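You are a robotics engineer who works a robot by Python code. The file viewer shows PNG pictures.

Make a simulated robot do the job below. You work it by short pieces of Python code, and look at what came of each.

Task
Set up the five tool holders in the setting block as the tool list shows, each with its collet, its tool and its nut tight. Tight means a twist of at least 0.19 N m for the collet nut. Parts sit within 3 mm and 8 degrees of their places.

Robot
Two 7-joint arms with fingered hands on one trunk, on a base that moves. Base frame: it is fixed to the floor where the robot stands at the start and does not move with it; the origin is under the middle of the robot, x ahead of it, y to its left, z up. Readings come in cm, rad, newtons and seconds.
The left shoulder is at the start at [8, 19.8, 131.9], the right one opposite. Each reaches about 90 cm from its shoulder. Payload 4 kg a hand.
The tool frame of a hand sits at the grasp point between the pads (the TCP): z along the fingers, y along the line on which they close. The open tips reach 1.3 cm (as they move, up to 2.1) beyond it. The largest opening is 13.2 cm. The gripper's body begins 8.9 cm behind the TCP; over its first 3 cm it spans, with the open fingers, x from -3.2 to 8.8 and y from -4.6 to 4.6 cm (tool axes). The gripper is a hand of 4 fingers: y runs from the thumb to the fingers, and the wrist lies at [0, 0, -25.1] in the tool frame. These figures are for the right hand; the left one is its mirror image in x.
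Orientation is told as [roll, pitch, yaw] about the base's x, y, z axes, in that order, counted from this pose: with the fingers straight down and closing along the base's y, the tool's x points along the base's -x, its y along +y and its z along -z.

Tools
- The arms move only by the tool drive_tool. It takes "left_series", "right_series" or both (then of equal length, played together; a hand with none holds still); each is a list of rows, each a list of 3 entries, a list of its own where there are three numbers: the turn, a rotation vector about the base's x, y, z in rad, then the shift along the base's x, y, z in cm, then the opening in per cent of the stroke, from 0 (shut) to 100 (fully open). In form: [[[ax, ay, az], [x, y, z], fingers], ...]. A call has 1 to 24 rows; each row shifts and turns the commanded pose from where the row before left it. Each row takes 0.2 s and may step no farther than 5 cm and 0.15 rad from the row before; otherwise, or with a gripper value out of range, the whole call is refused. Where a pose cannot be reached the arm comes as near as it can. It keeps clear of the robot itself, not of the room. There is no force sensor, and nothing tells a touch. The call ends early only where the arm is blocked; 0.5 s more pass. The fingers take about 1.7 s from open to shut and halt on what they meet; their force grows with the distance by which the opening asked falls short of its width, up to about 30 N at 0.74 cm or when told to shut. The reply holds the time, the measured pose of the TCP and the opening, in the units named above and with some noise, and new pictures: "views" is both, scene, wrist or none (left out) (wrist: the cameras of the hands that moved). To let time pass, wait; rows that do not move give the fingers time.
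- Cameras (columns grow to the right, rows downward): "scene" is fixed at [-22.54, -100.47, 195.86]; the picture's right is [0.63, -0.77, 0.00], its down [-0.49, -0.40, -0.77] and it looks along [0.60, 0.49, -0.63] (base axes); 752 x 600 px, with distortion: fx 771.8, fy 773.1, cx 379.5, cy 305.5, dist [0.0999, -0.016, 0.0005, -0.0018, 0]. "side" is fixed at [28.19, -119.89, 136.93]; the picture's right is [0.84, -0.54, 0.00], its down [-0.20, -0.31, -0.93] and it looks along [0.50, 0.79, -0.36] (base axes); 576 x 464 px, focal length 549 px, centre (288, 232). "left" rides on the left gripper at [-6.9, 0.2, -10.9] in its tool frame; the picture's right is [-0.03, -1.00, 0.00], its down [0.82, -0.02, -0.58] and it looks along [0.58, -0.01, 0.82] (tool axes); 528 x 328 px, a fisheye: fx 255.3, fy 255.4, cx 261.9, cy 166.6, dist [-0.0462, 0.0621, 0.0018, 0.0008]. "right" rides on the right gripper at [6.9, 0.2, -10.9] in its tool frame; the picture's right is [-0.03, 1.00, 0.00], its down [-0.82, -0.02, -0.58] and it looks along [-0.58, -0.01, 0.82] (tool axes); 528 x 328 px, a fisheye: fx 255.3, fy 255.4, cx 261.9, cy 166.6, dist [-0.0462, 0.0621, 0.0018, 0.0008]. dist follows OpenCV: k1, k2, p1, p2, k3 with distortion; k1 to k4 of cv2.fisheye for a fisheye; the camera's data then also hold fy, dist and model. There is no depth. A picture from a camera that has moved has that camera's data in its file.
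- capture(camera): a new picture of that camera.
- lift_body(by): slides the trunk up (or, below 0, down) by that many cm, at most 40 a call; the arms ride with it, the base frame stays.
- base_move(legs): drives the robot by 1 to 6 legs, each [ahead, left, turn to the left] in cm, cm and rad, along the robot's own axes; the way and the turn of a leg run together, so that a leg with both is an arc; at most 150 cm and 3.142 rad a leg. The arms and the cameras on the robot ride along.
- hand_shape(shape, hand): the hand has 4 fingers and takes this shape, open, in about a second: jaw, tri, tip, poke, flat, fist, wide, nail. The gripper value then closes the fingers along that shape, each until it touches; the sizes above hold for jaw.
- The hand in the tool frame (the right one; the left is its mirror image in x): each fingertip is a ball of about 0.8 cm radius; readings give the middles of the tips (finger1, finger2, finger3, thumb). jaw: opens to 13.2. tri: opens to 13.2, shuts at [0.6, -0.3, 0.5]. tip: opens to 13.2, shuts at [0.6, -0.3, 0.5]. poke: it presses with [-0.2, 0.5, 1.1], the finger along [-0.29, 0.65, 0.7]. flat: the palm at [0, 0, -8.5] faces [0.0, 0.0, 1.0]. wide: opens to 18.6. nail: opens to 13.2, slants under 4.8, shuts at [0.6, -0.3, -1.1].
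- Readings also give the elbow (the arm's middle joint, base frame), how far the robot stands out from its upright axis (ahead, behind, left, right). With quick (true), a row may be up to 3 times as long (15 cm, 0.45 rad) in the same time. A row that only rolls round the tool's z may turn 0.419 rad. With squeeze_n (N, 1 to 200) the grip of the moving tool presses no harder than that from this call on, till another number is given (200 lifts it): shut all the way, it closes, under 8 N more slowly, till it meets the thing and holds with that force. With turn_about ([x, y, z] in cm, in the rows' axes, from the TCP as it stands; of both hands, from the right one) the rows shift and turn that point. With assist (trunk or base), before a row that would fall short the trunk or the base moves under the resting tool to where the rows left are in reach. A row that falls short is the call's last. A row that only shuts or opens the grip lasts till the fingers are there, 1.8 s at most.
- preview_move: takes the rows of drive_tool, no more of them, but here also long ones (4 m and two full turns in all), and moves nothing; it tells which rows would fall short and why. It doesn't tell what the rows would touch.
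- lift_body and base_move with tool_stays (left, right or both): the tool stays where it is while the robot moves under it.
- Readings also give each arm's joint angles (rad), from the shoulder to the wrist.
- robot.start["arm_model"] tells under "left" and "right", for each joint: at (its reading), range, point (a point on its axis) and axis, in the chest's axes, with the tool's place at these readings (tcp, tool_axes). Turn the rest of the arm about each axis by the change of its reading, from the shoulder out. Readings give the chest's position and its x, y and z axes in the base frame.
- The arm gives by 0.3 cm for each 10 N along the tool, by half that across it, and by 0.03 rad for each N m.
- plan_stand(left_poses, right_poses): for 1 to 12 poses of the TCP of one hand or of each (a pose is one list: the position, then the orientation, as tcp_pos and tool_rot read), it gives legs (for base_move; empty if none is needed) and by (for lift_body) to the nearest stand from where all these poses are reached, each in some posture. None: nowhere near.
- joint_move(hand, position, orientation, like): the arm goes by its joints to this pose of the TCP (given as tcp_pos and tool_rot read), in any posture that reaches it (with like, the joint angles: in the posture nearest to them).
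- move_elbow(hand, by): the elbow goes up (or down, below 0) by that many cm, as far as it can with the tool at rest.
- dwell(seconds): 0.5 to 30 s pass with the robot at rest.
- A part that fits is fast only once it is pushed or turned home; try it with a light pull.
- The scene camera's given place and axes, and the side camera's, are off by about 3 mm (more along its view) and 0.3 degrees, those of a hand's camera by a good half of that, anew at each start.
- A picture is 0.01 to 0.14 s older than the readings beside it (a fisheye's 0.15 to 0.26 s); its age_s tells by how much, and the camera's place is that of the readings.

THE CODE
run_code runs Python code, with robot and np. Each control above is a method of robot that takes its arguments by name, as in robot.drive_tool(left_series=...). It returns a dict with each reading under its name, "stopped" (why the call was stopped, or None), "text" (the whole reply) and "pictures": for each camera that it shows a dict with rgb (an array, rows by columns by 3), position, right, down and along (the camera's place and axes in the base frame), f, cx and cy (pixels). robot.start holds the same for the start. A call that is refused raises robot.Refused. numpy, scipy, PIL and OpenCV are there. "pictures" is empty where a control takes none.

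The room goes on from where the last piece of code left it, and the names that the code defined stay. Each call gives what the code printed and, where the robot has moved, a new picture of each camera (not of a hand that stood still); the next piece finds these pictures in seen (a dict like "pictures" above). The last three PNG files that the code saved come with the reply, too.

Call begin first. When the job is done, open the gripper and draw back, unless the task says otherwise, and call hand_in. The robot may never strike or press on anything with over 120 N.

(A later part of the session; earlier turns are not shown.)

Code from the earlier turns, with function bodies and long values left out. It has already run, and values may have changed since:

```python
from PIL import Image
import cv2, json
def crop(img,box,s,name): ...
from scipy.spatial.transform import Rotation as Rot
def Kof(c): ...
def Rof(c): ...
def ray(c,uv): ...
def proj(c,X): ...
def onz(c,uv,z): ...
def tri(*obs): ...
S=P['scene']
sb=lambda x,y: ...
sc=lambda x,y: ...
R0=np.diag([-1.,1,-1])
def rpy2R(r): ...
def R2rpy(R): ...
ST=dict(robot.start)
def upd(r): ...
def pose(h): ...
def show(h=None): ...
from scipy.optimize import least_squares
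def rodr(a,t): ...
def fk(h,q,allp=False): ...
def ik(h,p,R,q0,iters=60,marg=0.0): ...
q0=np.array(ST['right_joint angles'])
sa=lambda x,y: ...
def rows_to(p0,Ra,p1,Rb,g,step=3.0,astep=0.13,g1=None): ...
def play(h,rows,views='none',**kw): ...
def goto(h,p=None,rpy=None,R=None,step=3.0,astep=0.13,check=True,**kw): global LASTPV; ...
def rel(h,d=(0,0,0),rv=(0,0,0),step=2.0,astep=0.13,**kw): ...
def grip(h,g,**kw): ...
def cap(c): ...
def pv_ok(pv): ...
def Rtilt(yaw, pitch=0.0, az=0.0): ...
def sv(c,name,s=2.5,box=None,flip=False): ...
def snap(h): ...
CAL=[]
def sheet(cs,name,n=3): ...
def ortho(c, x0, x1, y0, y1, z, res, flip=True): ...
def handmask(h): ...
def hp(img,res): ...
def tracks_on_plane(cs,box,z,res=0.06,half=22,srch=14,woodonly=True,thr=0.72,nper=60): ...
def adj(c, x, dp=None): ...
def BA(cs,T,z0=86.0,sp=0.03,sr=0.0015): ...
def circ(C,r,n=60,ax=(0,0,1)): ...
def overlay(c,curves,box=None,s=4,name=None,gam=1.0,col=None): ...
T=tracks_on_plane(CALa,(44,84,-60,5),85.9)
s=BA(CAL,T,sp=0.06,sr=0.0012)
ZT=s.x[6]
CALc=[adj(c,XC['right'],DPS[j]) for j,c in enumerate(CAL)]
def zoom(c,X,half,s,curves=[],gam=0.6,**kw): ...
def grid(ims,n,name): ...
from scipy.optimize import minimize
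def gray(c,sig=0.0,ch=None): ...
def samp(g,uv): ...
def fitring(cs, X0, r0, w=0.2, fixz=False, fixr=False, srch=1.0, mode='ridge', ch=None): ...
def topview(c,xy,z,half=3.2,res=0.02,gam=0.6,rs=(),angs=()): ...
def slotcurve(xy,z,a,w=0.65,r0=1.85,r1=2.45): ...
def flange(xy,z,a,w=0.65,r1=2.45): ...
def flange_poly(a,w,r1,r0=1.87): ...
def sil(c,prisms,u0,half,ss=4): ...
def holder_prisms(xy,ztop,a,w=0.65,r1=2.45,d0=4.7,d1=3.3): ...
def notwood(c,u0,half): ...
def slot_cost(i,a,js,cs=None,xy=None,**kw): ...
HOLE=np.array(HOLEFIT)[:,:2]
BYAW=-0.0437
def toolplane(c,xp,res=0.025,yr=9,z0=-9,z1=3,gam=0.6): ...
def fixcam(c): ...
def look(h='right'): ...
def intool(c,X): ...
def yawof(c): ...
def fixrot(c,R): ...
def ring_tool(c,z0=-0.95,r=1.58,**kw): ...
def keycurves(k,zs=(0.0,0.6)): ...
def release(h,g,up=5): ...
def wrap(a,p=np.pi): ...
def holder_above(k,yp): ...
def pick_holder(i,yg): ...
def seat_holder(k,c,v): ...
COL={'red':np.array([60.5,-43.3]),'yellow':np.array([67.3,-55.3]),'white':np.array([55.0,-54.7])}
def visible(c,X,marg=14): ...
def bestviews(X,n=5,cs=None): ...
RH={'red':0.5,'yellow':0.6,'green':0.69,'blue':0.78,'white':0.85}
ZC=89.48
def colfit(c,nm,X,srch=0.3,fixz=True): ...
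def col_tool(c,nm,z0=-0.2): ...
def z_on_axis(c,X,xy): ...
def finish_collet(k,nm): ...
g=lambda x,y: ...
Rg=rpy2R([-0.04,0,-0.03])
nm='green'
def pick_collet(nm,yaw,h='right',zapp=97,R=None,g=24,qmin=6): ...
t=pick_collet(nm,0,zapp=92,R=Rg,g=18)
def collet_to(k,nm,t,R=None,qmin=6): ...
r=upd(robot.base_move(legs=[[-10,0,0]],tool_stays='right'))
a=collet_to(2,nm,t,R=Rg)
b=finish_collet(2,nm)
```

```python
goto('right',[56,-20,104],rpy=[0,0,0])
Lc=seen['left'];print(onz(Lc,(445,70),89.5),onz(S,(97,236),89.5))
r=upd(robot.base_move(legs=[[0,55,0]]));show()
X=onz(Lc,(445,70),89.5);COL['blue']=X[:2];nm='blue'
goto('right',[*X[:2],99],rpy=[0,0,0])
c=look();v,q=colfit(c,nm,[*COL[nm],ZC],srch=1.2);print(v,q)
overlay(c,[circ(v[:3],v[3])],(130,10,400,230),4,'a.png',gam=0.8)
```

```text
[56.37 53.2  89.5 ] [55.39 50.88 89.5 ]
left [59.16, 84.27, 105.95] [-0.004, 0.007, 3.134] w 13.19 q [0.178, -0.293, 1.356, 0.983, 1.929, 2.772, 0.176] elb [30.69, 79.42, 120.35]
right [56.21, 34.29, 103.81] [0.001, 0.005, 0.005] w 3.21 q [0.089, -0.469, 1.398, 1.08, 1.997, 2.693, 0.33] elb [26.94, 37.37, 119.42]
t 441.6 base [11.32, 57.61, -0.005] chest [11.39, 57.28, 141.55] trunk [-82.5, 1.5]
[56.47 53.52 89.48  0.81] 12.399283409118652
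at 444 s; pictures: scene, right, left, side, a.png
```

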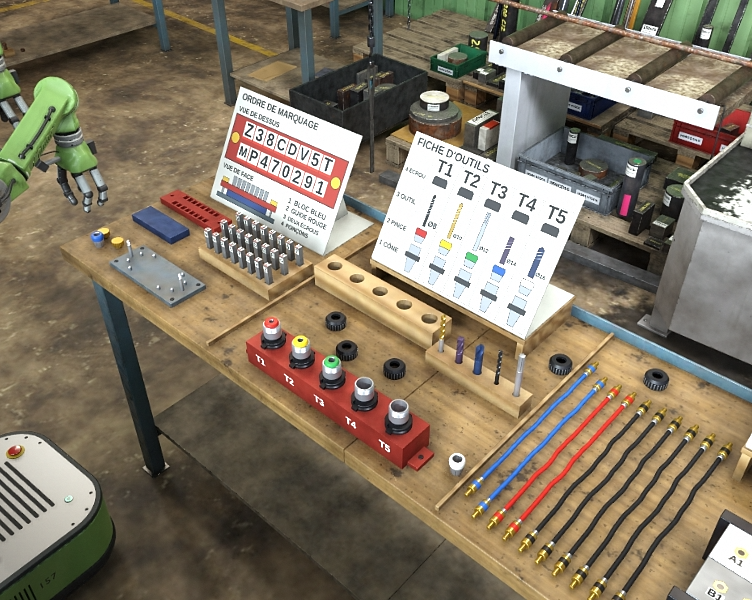

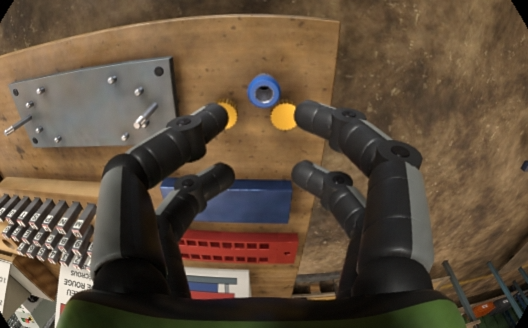

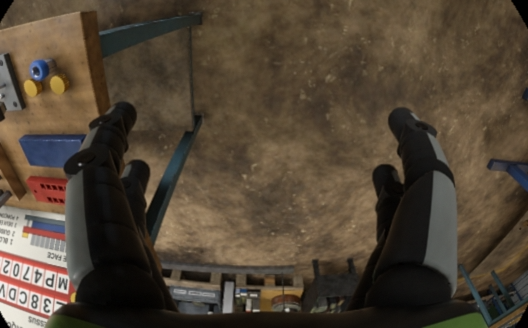

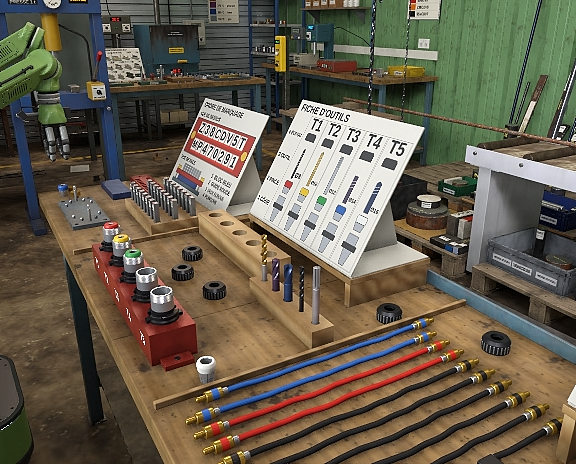

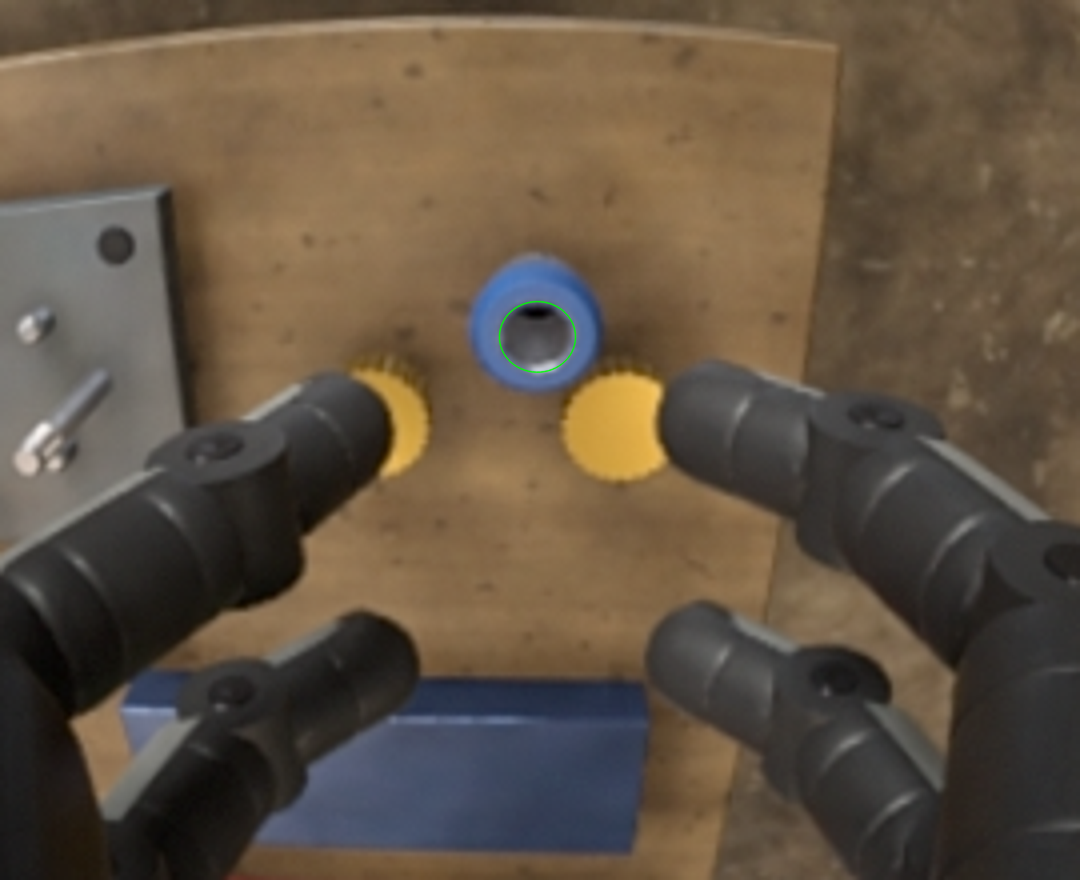

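```python
Lc=seen['left'];sv(Lc,'a.png',8,(0,40,100,120))
X,e=tri((c,(130+618/4-.37,10+427/4-.37)),(Lc,(58.5,85)));print(X,e)
print(tri((c,proj(c,v[:3])),(Lc,(38.5,70))))
```

```text
[59.27 55.39 88.1 ] [0.0, 0.0]
(array([56.43, 53.53, 89.36]), [0.9, 0.6])
at 444 s; pictures: a.png
```

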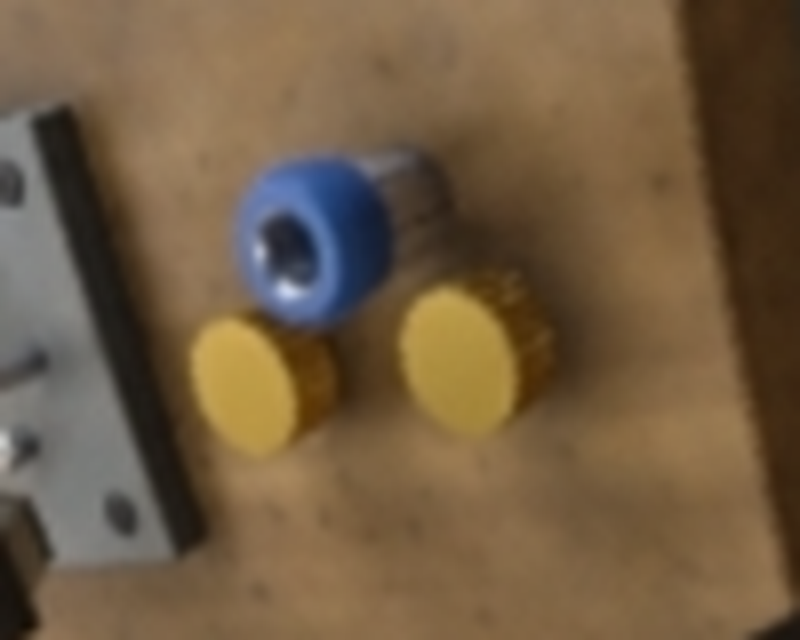

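```python
COL['blue']=v[:2]
t=pick_collet('blue',-0.98,g=17);show('right')
```

```text
far [56.5  53.5  89.48  0.81] 14.208233833312988
near [56.53 53.43 89.48  0.83] 13.177083015441895 [-0.05 -0.07  2.54]
down [56.53 53.44 89.48  0.83] 12.2341890335083 [-0.02  0.03 -0.12]
shut [56.59 53.29 89.48  0.84] 11.46883487701416 [-0.17 -0.   -0.15] 0.35 [[1.86, 0.75, 0.51], [-1.75, 0.83, 0.51], [-1.73, -1.0, 0.5], [1.9, -0.62, 0.44]]
up [56.54 53.24 91.    0.84] [-0.21 -0.07 -0.15] 11.038701057434082
right [56.41, 53.35, 90.76] [0.001, -0.003, -0.981] w 0.27 q [-0.398, -0.061, 0.539, 1.365, 2.274, 2.335, 2.084] elb [27.89, 41.67, 111.28]
t 454.5 base [11.34, 57.63, -0.005] chest [11.41, 57.77, 141.27] trunk [-82.0, 2.0]
at 455 s; pictures: scene, right, side, b.png
```

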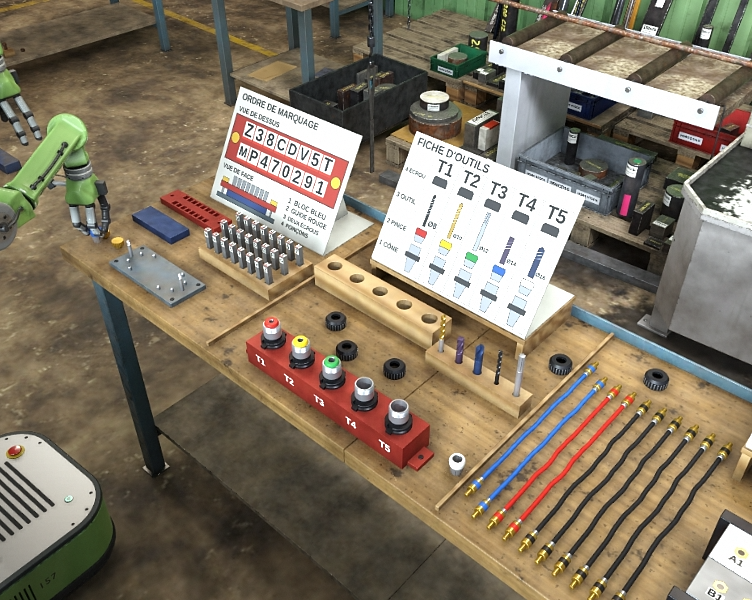

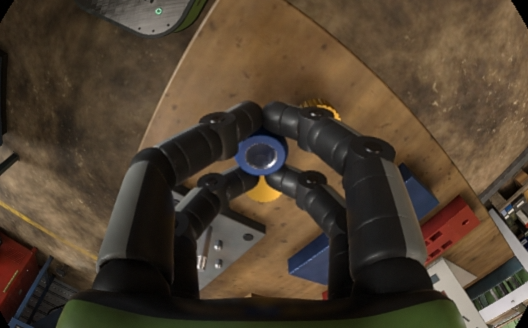

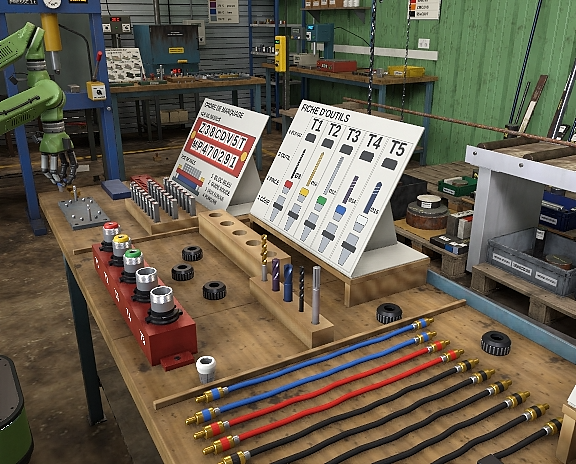

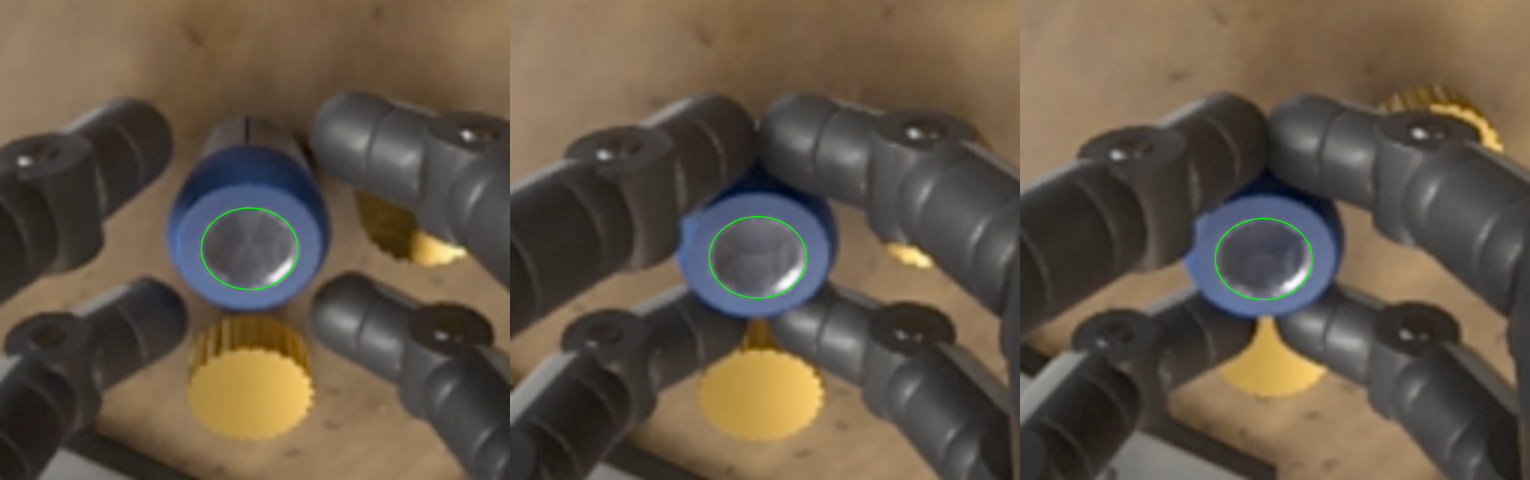

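```python
rel('right',[0,0,12],step=1.5);goto('right',[60,38,103],rpy=[0,0,BYAW],step=2)
r=upd(robot.base_move(legs=[[0,-68,0]]));show()
nm='blue'
a=collet_to(3,nm,t);b=finish_collet(3,nm);Image.fromarray(np.hstack([a,b])).save('a.png')
```

```text
left [59.11, 16.21, 106.17] [-0.001, 0.007, 3.138] w 13.19 q [0.18, -0.264, 1.239, 1.072, 1.927, 2.773, 0.175] elb [30.74, 10.83, 120.55]
right [60.0, -30.16, 103.25] [-0.002, 0.0, -0.043] w 0.27 q [-0.01, -0.312, 1.311, 0.927, 2.164, 2.489, 0.648] elb [29.96, -30.56, 121.37]
t 462.9 base [10.8, -11.01, 0.001] chest [11.4, -10.74, 143.23] trunk [-84.2, -0.2]
above [ 53.38 -34.67 101.27   0.84] [-0.21 -0.08 -0.15] 11.598057746887207
in [ 53.2  -34.92  98.86   0.84] [-0.21 -0.07 -0.15] 12.299270629882812 [ 52.99 -34.84  98.71]
down [ 53.34 -34.87  98.03   0.85] [-0.21 -0.08 -0.15] 12.10035228729248 [ 53.13 -34.78  97.88]
seated [ 53.26 -34.74  97.1    0.82] 15.173973083496094 [ 53.31 -34.75  96.99]
at 476 s; pictures: scene, right, left, side, a.png
```

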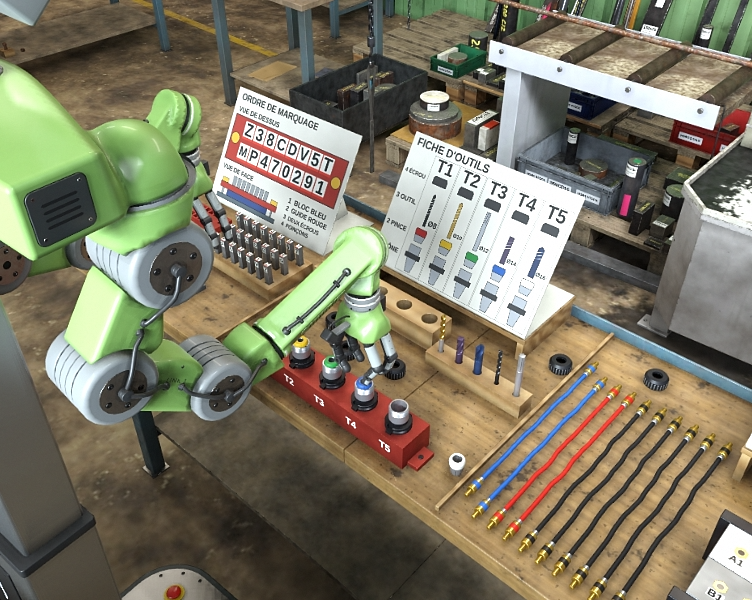

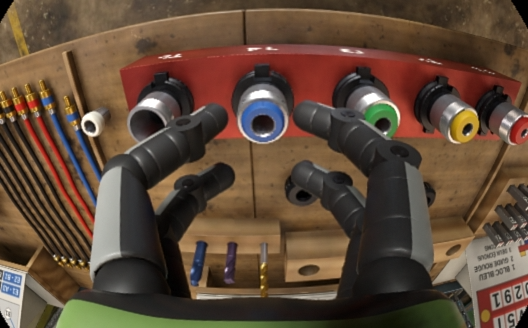

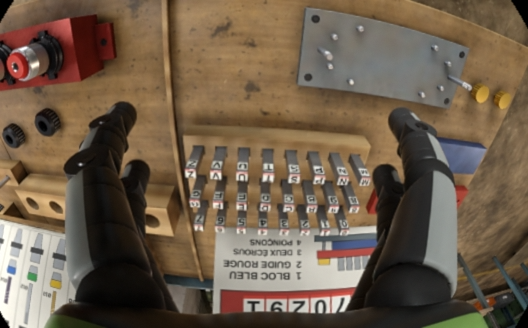

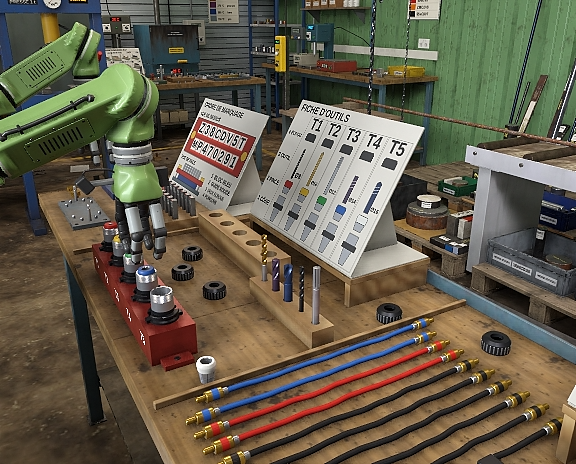

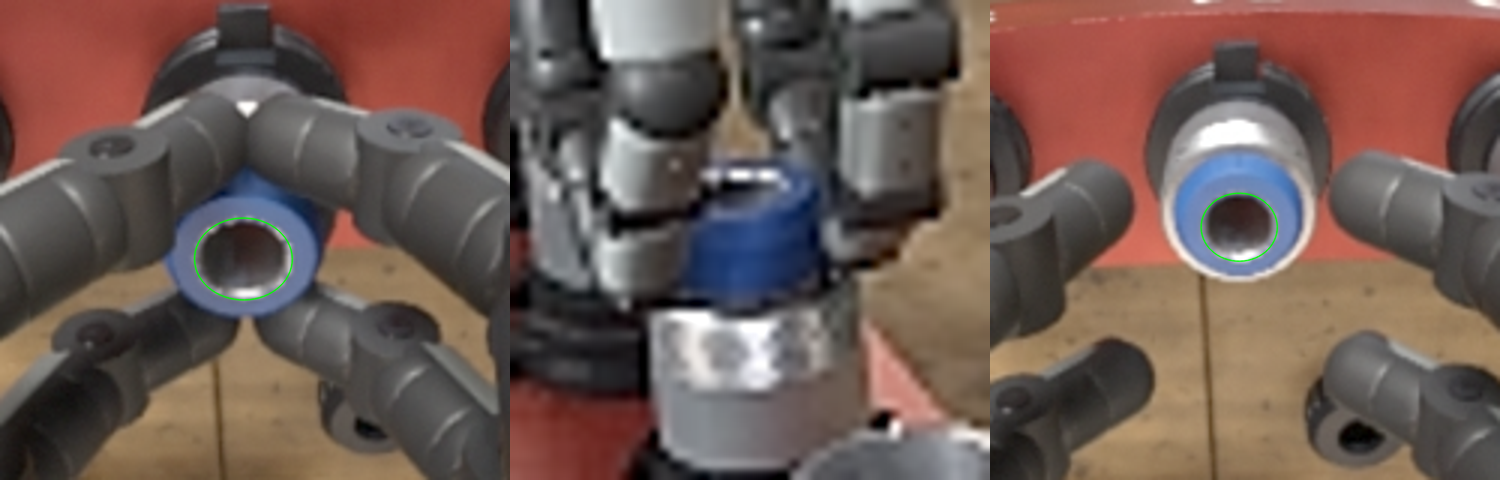

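```python
nm='white';RH['white']=0.88
rel('right',[0,0,1.5]);goto('right',[*COL[nm],102])
t=pick_collet(nm,BYAW,g=20)
a=collet_to(4,nm,t);b=finish_collet(4,nm);Image.fromarray(np.hstack([a,b])).save('a.png')
```

```text
far [ 54.82 -54.86  89.48   0.85] 32.95505142211914
near [ 54.83 -54.87  89.48   0.85] 30.355058670043945 [-0.08  0.06  2.61]
down [ 54.84 -54.86  89.48   0.85] 31.58881187438965 [ 0.09  0.01 -0.37]
shut [ 54.86 -54.82  89.48   0.87] 25.492761611938477 [ 0.01  0.03 -0.15] 0.03 [[1.8, 0.86, 0.53], [-1.8, 0.81, 0.42], [-1.76, -0.73, 0.42], [1.91, -0.47, 0.51]]
up [ 54.8  -54.85  91.1    0.87] [ 0.02  0.02 -0.15] 27.576772689819336
above [ 53.06 -43.2  101.2    0.86] [ 0.03  0.01 -0.15] 27.5632266998291
in [ 52.94 -43.22  99.14   0.86] [ 0.03  0.01 -0.15] 28.15181541442871 [ 52.97 -43.23  98.99]
down [ 52.97 -43.29  97.99   0.86] [ 0.03  0.01 -0.15] 28.413726806640625 [ 53.   -43.3   97.84]
seated [ 52.84 -43.15  97.1    0.84] 33.98548889160156 [ 52.94 -43.15  96.87]
at 503 s; pictures: scene, right, side, b.png, a.png
```

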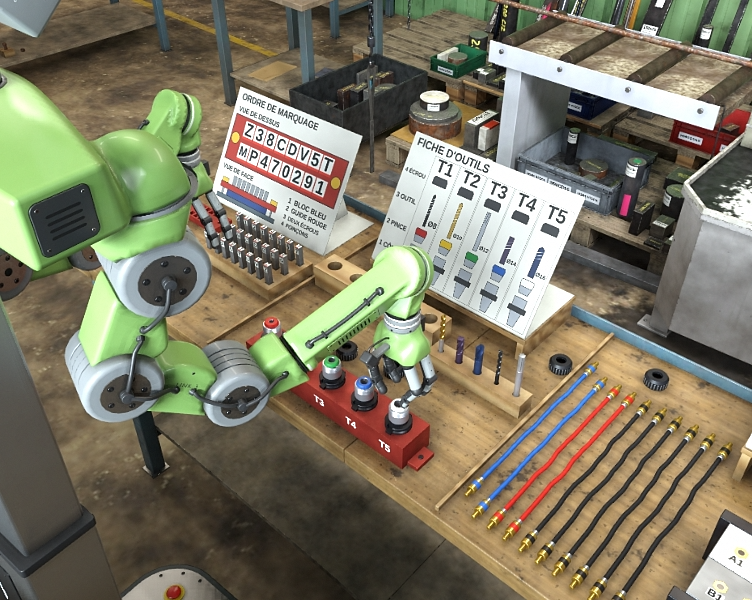

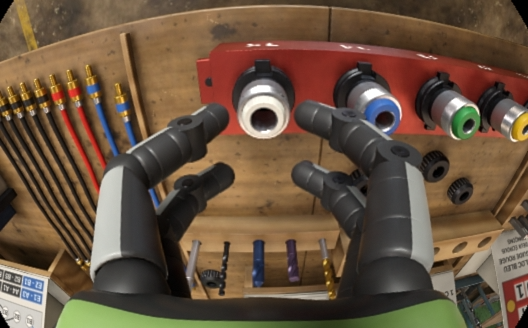

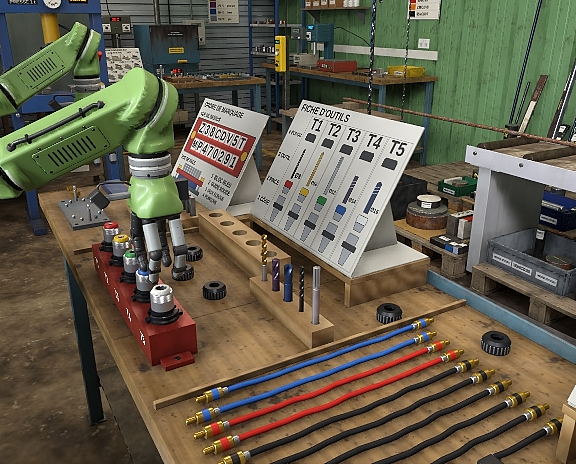

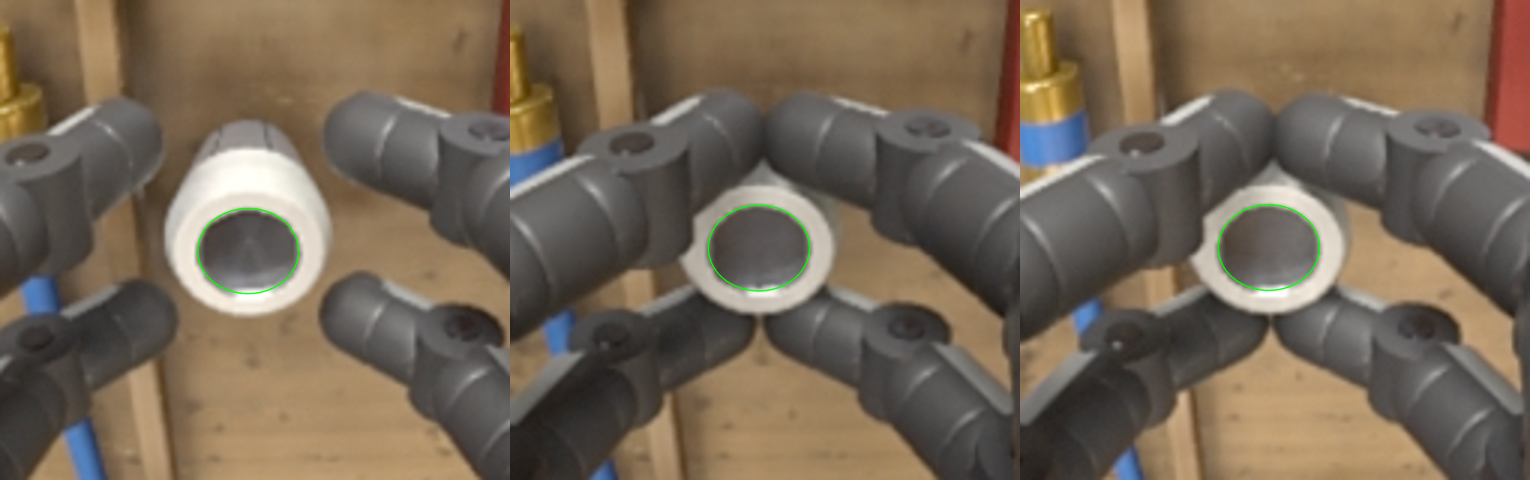

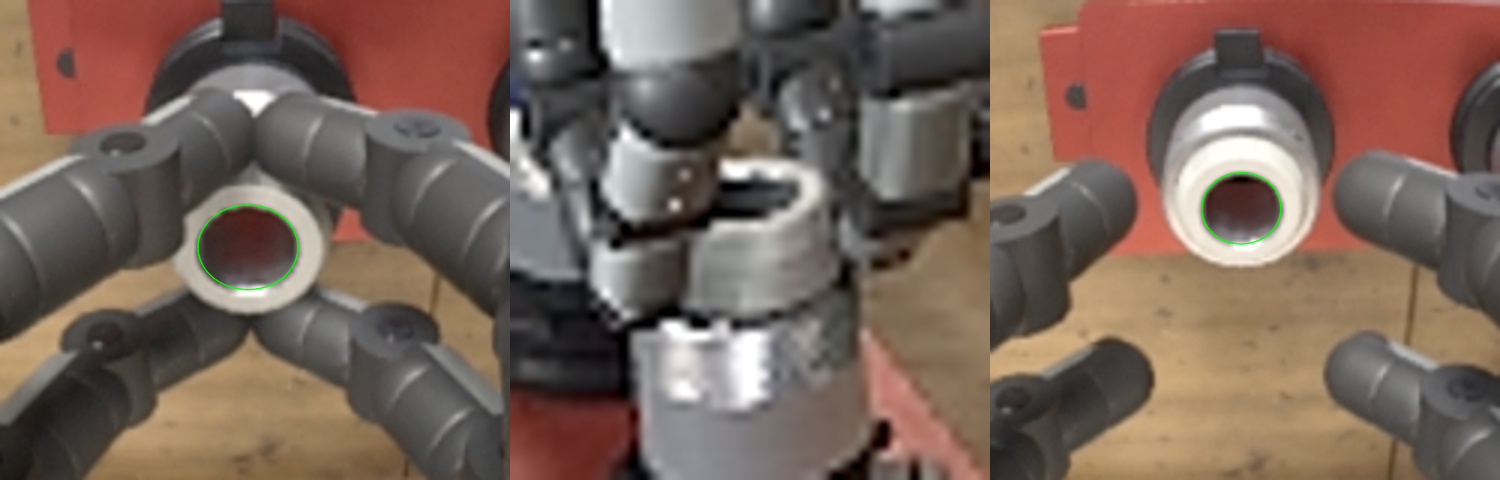

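```python
for dz in np.arange(-36,-27,1):
    ok_=[rad for rad in range(15,66) if any(ik('right',np.array([7.78+rad,-19.64,dz]),R0,qq)[1] for qq in [q0,[0,0.8,1.2,0.5,1.5,2.3,0]])]
    print(dz,min(ok_),max(ok_))
goto('right',[62,-40,104],rpy=[0,0,0])
r=upd(robot.base_move(legs=[[4,-8,0]]));show()
grip('right',100)
TV=[]
for p,yaw,tl in [([66,-46,104],0,0.0),([68,-46,101],0,0.5),([68,-40,103],-0.7,0.3),([68,-52,103],0.7,0.3),([75,-50,105],0,0),([75,-41,105],0,0)]:
    if p[0]==75: goto('right',[pose('right')[0][0],pose('right')[0][1],106])
    R=Rtilt(yaw,tl,az=yaw)
    goto('right',p,R=R);TV.append(look())
sheet(TV,'a.png')
```

```text
-36 22 63
-35 23 63
-34 25 64
-33 36 64
-32 38 64
-31 40 64
-30 41 64
-29 42 64
-28 44 64
left [63.45, 7.62, 106.26] [-0.007, 0.006, 3.14] w 13.19 q [0.178, -0.284, 1.344, 1.002, 1.88, 2.824, 0.127] elb [34.31, 2.62, 120.54]
right [66.33, -48.38, 103.67] [0.0, 0.006, -0.003] w 3.17 q [0.213, -0.105, 1.169, 0.939, 2.016, 2.67, 0.236] elb [37.04, -41.54, 119.73]
t 506.5 base [15.24, -19.27, -0.001] chest [15.7, -19.58, 141.37] trunk [-82.4, 1.6]
at 523 s; pictures: scene, right, left, side, a.png
```

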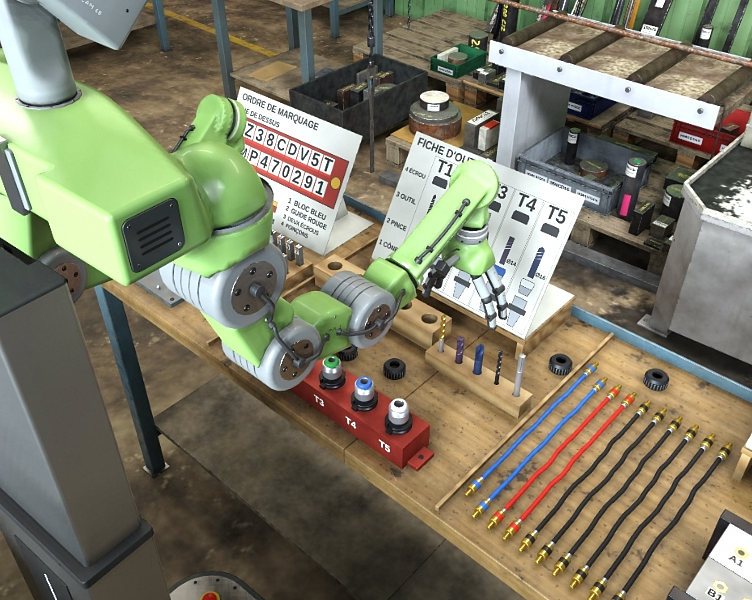

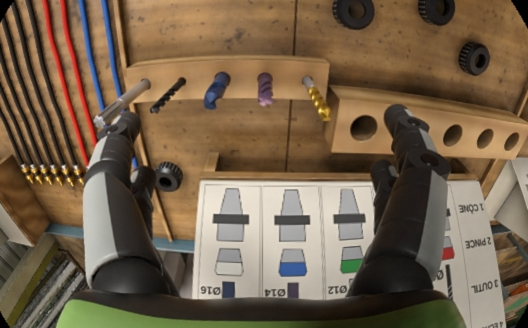

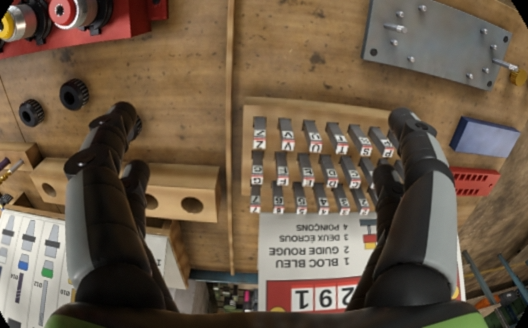

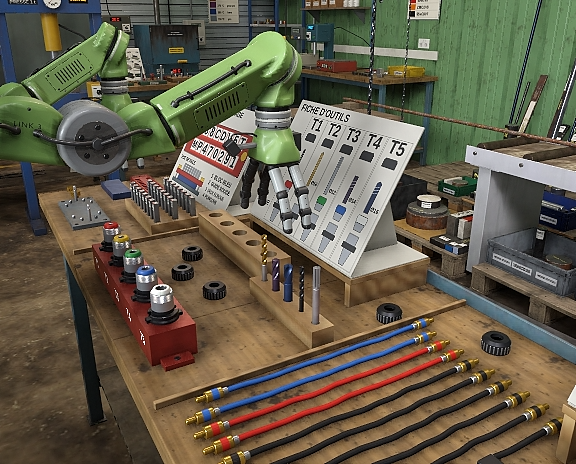

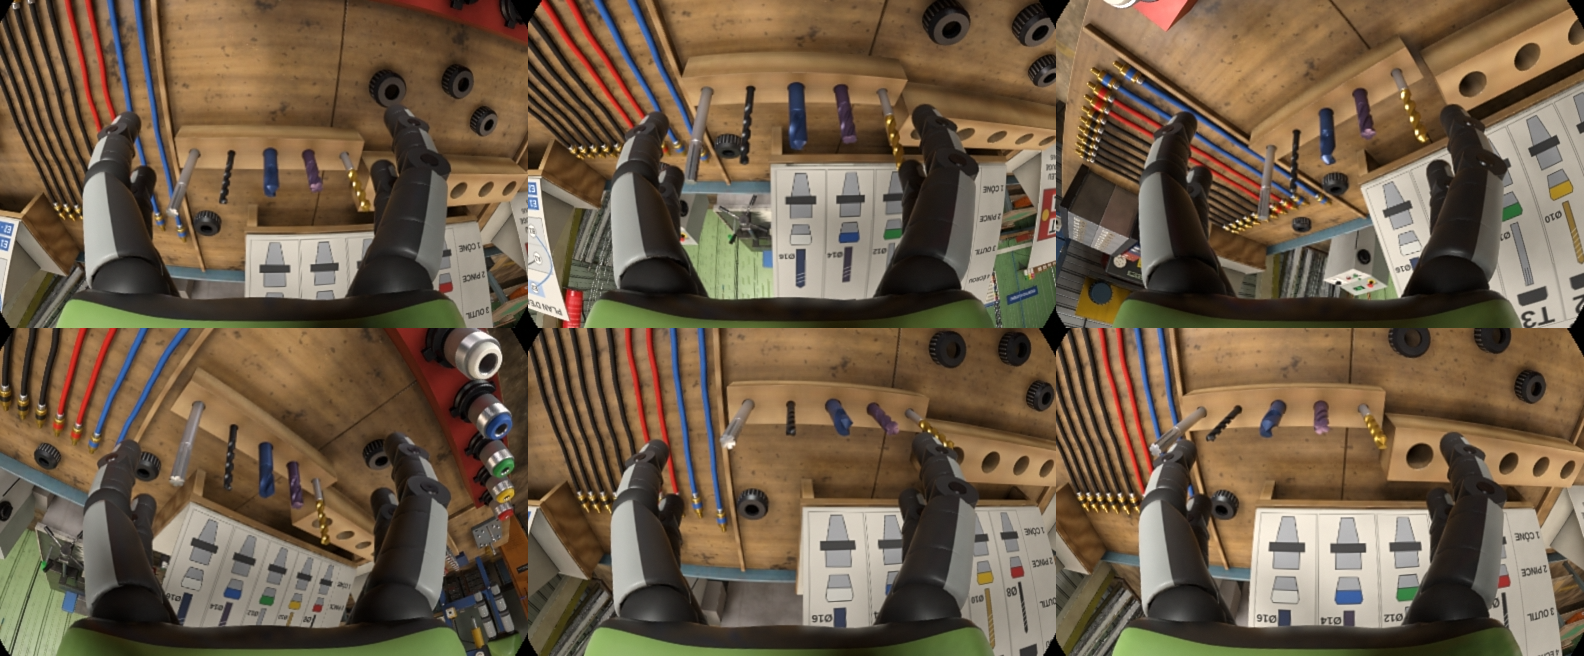

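```python
XYF=s.x[7+6*len(CAL):].reshape(-1,2)
RES=0.06;HALF=20;SR=7
def patch(c,X,half):
    o=np.arange(-half,half+1)*RES;A_,B_=np.meshgrid(X[0]-o,X[1]-o,indexing='ij')
    uv=proj(c,np.c_[A_.ravel(),B_.ravel(),np.full(A_.size,X[2])]).astype(np.float32).reshape(A_.shape+(2,))
    if uv[...,0].min()<2 or uv[...,1].min()<2 or uv[...,0].max()>525 or uv[...,1].max()>290: return None
    return hp(cv2.remap(c['rgb'],uv[...,0],uv[...,1],cv2.INTER_CUBIC),RES)
MAP=[]
for (X,tr),xy in zip(T,XYF):
    X=np.r_[xy,ZT];js=sorted([j for j,_ in tr],key=lambda j:np.linalg.norm(CALc[j]['position']-X)/abs((CALc[j]['position']-X)[2])**0.5)
    ps=[p for p in (patch(CALc[j],X,HALF+8) for j in js[:4]) if p is not None]
    if ps: MAP.append((X,np.mean(ps,0)[8:-8,8:-8].astype(np.float32)))
print(len(MAP))
def localize(c,verbose=False):
    obs=[];Xs=[]
    for X,tp in MAP:
        d=X-c['position']
        if np.linalg.norm(d)>42 or d@c['along']<0.4*np.linalg.norm(d): continue
        p=patch(c,X,HALF+SR+6)
        if p is None: continue
        sc_=cv2.matchTemplate(p[6:-6,6:-6].astype(np.float32),tp,cv2.TM_CCOEFF_NORMED);_,mx,_,(bu,bv)=cv2.minMaxLoc(sc_)
        if mx<0.7 or min(bu,bv)==0 or max(bu,bv)==2*SR: continue
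        du=0.5*(sc_[bv,bu-1]-sc_[bv,bu+1])/(sc_[bv,bu-1]-2*mx+sc_[bv,bu+1]);dv=0.5*(sc_[bv-1,bu]-sc_[bv+1,bu])/(sc_[bv-1,bu]-2*mx+sc_[bv+1,bu])
        obs.append(proj(c,X-[(bv-SR+dv)*RES,(bu-SR+du)*RES,0]));Xs.append(X)
    if len(obs)<5:
        if verbose: print('localize: few',len(obs))
        c=dict(c);c['nloc']=len(obs);return c
    obs=np.array(obs);Xs=np.array(Xs);z6=np.zeros(6)
    f=lambda dp:np.r_[(proj(adj(c,z6,dp),Xs)-obs).ravel()/0.2,dp/np.r_[[0.06]*3,[0.001]*3]]
    o=least_squares(f,z6,loss='soft_l1',x_scale=np.r_[[0.06]*3,[0.001]*3]);dp=o.x
    d=adj(c,z6,dp);d['tcp']=c['tcp']+dp[:3];d['Rt']=Rot.from_rotvec(dp[3:]).as_matrix()@c['Rt'];d['nloc']=len(obs)
    if verbose: print('loc n',len(obs),'dp',dp[:3],dp[3:]*1000,'med px',np.median(np.abs(o.fun[:-6]))*0.2,'sd',np.sqrt(np.diag(np.linalg.inv(o.jac.T@o.jac)))[:3])
    return d
TVc=[localize(c,True) for c in TV]
def cyl_edges(c,A,B,r,n=30):
    A=np.array(A,float);B=np.array(B,float);ax=(B-A)/np.linalg.norm(B-A);Pp=A+np.outer(np.linspace(0,1,n),B-A)
    w=c['position']-A;w-=ax*(w@ax);L=np.linalg.norm(w);w/=L;nn=np.cross(ax,w);sn=r/L;cs_=np.sqrt(max(1-sn*sn,0))
    return [Pp+r*(sg*cs_*nn+sn*w) for sg in (1,-1)]
def cyl_score(c,A,B,r,dw=0.08,n=30):
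    f=c.setdefault('_f',cv2.GaussianBlur(c['rgb'].astype(np.float32),(0,0),0.5));tot=0
    for e0,e1 in zip(cyl_edges(c,A,B,r-dw,n),cyl_edges(c,A,B,r+dw,n)):
        u0,u1=proj(c,e0),proj(c,e1);d=np.stack([samp(f[...,k],u0)-samp(f[...,k],u1) for k in range(3)],1)
        tot+=np.mean(np.linalg.norm(d,axis=1)**0.6)
    return tot
TOOL={'silver':dict(r=0.6,top=99.55,xy=[74.7,-54.7],k=2,col='green'),'black':dict(r=0.4,top=97.9,xy=[74.9,-50.1],k=0,col='red'),'blue':dict(r=0.8,top=96.5,xy=[75.1,-45.5],k=4,col='white'),'purple':dict(r=0.7,top=95.6,xy=[75.3,-41.0],k=3,col='blue'),'gold':dict(r=0.5,top=99.0,xy=[75.5,-36.4],k=1,col='yellow')}
def fit_tool(nm,cs):
    T_=TOOL[nm];z0=90.0;z1=T_['top']-1.0
    f=lambda v:-sum(cyl_score(c,[v[0],v[1],z0],[v[2],v[3],z1],T_['r']) for c in cs)
    st=np.arange(-0.6,0.61,0.15);b=min(([T_['xy'][0]+a,T_['xy'][1]+b_]*2 for a in st for b_ in st),key=f);b=np.array(b)
    o=minimize(f,b,method='Nelder-Mead',options=dict(initial_simplex=np.r_[[b],b+0.08*np.eye(4)],xatol=2e-3,fatol=1e-3));return o.x,-o.fun/len(cs)
for nm in TOOL:
    v,q=fit_tool(nm,TVc[:4]);print(nm,v,q);TOOL[nm]['fit']=v;TOOL[nm]['xy']=(v[:2]+v[2:])/2
def toolcur(c,nm):
    T_=TOOL[nm];v=T_['fit'];return cyl_edges(c,[*v[:2],89.5],[*v[2:],T_['top']],T_['r'])+[circ([*v[2:],T_['top']],T_['r']),circ([*v[:2],89.5],T_['r'])]
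Image.fromarray(np.vstack([overlay(c,sum([toolcur(c,nm) for nm in TOOL],[]),b,6,col=(0,255,0)) for c,b in [(TVc[1],(145,70,395,190)),(TVc[3],(130,60,380,225))]])).save('a.png')
```

```text
222
loc n 102 dp [ 0.1  -0.03 -0.09] [-0.55 -0.09 -2.32] med px 0.09450719229558757 sd [0.02 0.02 0.01]
loc n 57 dp [ 0.07 -0.04 -0.05] [ 0.49 -0.63 -1.38] med px 0.07261716303902688 sd [0.02 0.01 0.02]
loc n 52 dp [-0.01 -0.09 -0.06] [ 0.26 -0.41  0.98] med px 0.0913226172961572 sd [0.02 0.02 0.02]
loc n 71 dp [0.02 0.07 0.09] [ 0.1  -0.38 -0.14] med px 0.09556406652487226 sd [0.02 0.01 0.02]
loc n 55 dp [ 0.   -0.04  0.01] [-1.32  0.53 -0.79] med px 0.09277136576854161 sd [0.02 0.02 0.03]
loc n 76 dp [-0.02 -0.03 -0.  ] [-0.02  0.05 -1.19] med px 0.07739837204158562 sd [0.02 0.02 0.01]
silver [ 74.97 -54.59  74.95 -54.6 ] 17.738574981689453
black [ 75.19 -50.01  75.2  -50.04] 24.225692749023438
blue [ 75.38 -45.41  75.41 -45.41] 23.76251220703125
purple [ 75.6  -40.8   75.63 -40.83] 22.084091186523438
gold [ 75.85 -36.19  75.82 -36.19] 16.231220245361328
at 523 s; pictures: a.png
```

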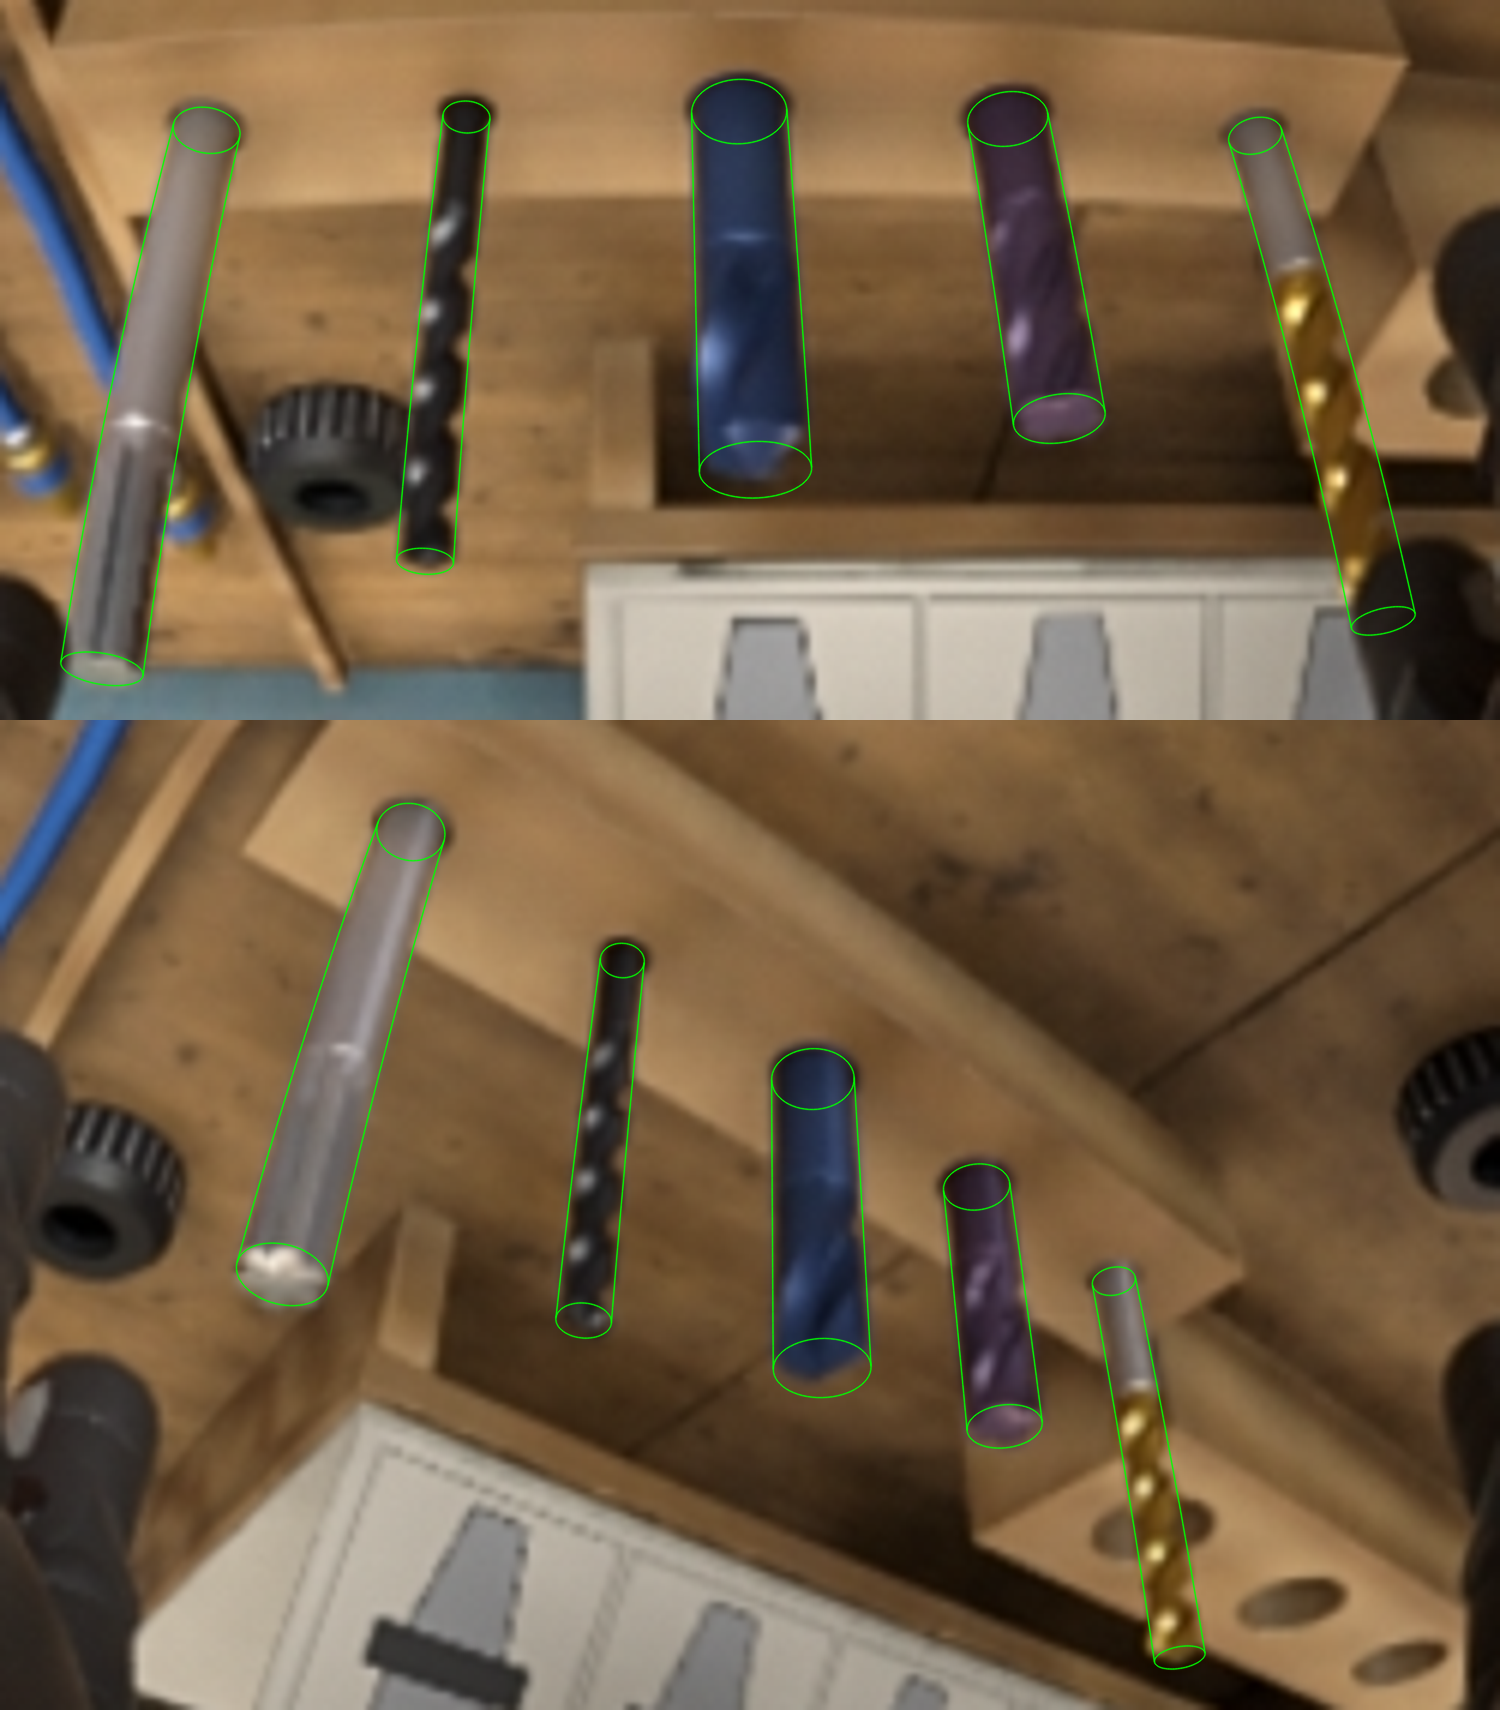

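```python
def lk(v=False): return localize(look(),v)
XA=1.78
def servo(pt,target,R,tol=0.05,n=4,step=0.8,verbose=True,gain=0.9):
    # bring tool-frame point pt to world target
    for it in range(n):
        c=lk();X=c['tcp']+c['Rt']@pt;e=np.array(target)-X;rv=fixrot(c,R)
        if verbose: print(' servo e',e,'rv',rv*1000,'n',c['nloc'])
        if np.linalg.norm(e[:2])<tol and abs(e[2])<2.5*tol and np.linalg.norm(rv)<0.008: break
        if it==n-1: break
        d=(np.array(target)-R@pt)-c['tcp'];rel('right',d*(gain if np.linalg.norm(d)<0.4 else 1),rv=rv,step=step)
    return c
nm='silver';T_=TOOL[nm];R=rpy2R([0,0,BYAW]);zt=T_['top']-1.8
pt=np.array([XA,0,0.5])
goto('right',np.r_[T_['xy'],104]-R@pt,R=R);grip('right',18)
c=servo(pt,np.r_[T_['xy'],T_['top']+1.5],R,tol=0.1,n=3)
c=servo(pt,np.r_[T_['xy'],zt],R,tol=0.05,n=4)
overlay(c,toolcur(c,nm),(190,30,340,180),6,'a.png',gam=0.7,col=(0,255,0));print(ST['right_fingertips'])
```

```text
servo e [ 0.06  0.18 -2.99] rv [-6.88  4.67 -1.56] n 29
 servo e [-0.   -0.    0.05] rv [ 5.2  -0.59 -1.15] n 38
 servo e [-0.    0.01 -3.26] rv [ 4.64 -0.08 -1.27] n 39
 servo e [-0.05 -0.06 -0.12] rv [ 5.87 -0.17 -1.47] n 31
 servo e [0.07 0.06 0.03] rv [-2.74 -7.15 -1.1 ] n 33
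 servo e [ 0.02 -0.07  0.04] rv [-1.69  4.67  7.74] n 31
[[1.74, 1.95, 0.51], [-1.78, 1.95, 0.49], [-1.82, -2.03, 0.48], [1.85, -2.01, 0.52]]
at 534 s; pictures: scene, right, side, a.png
```

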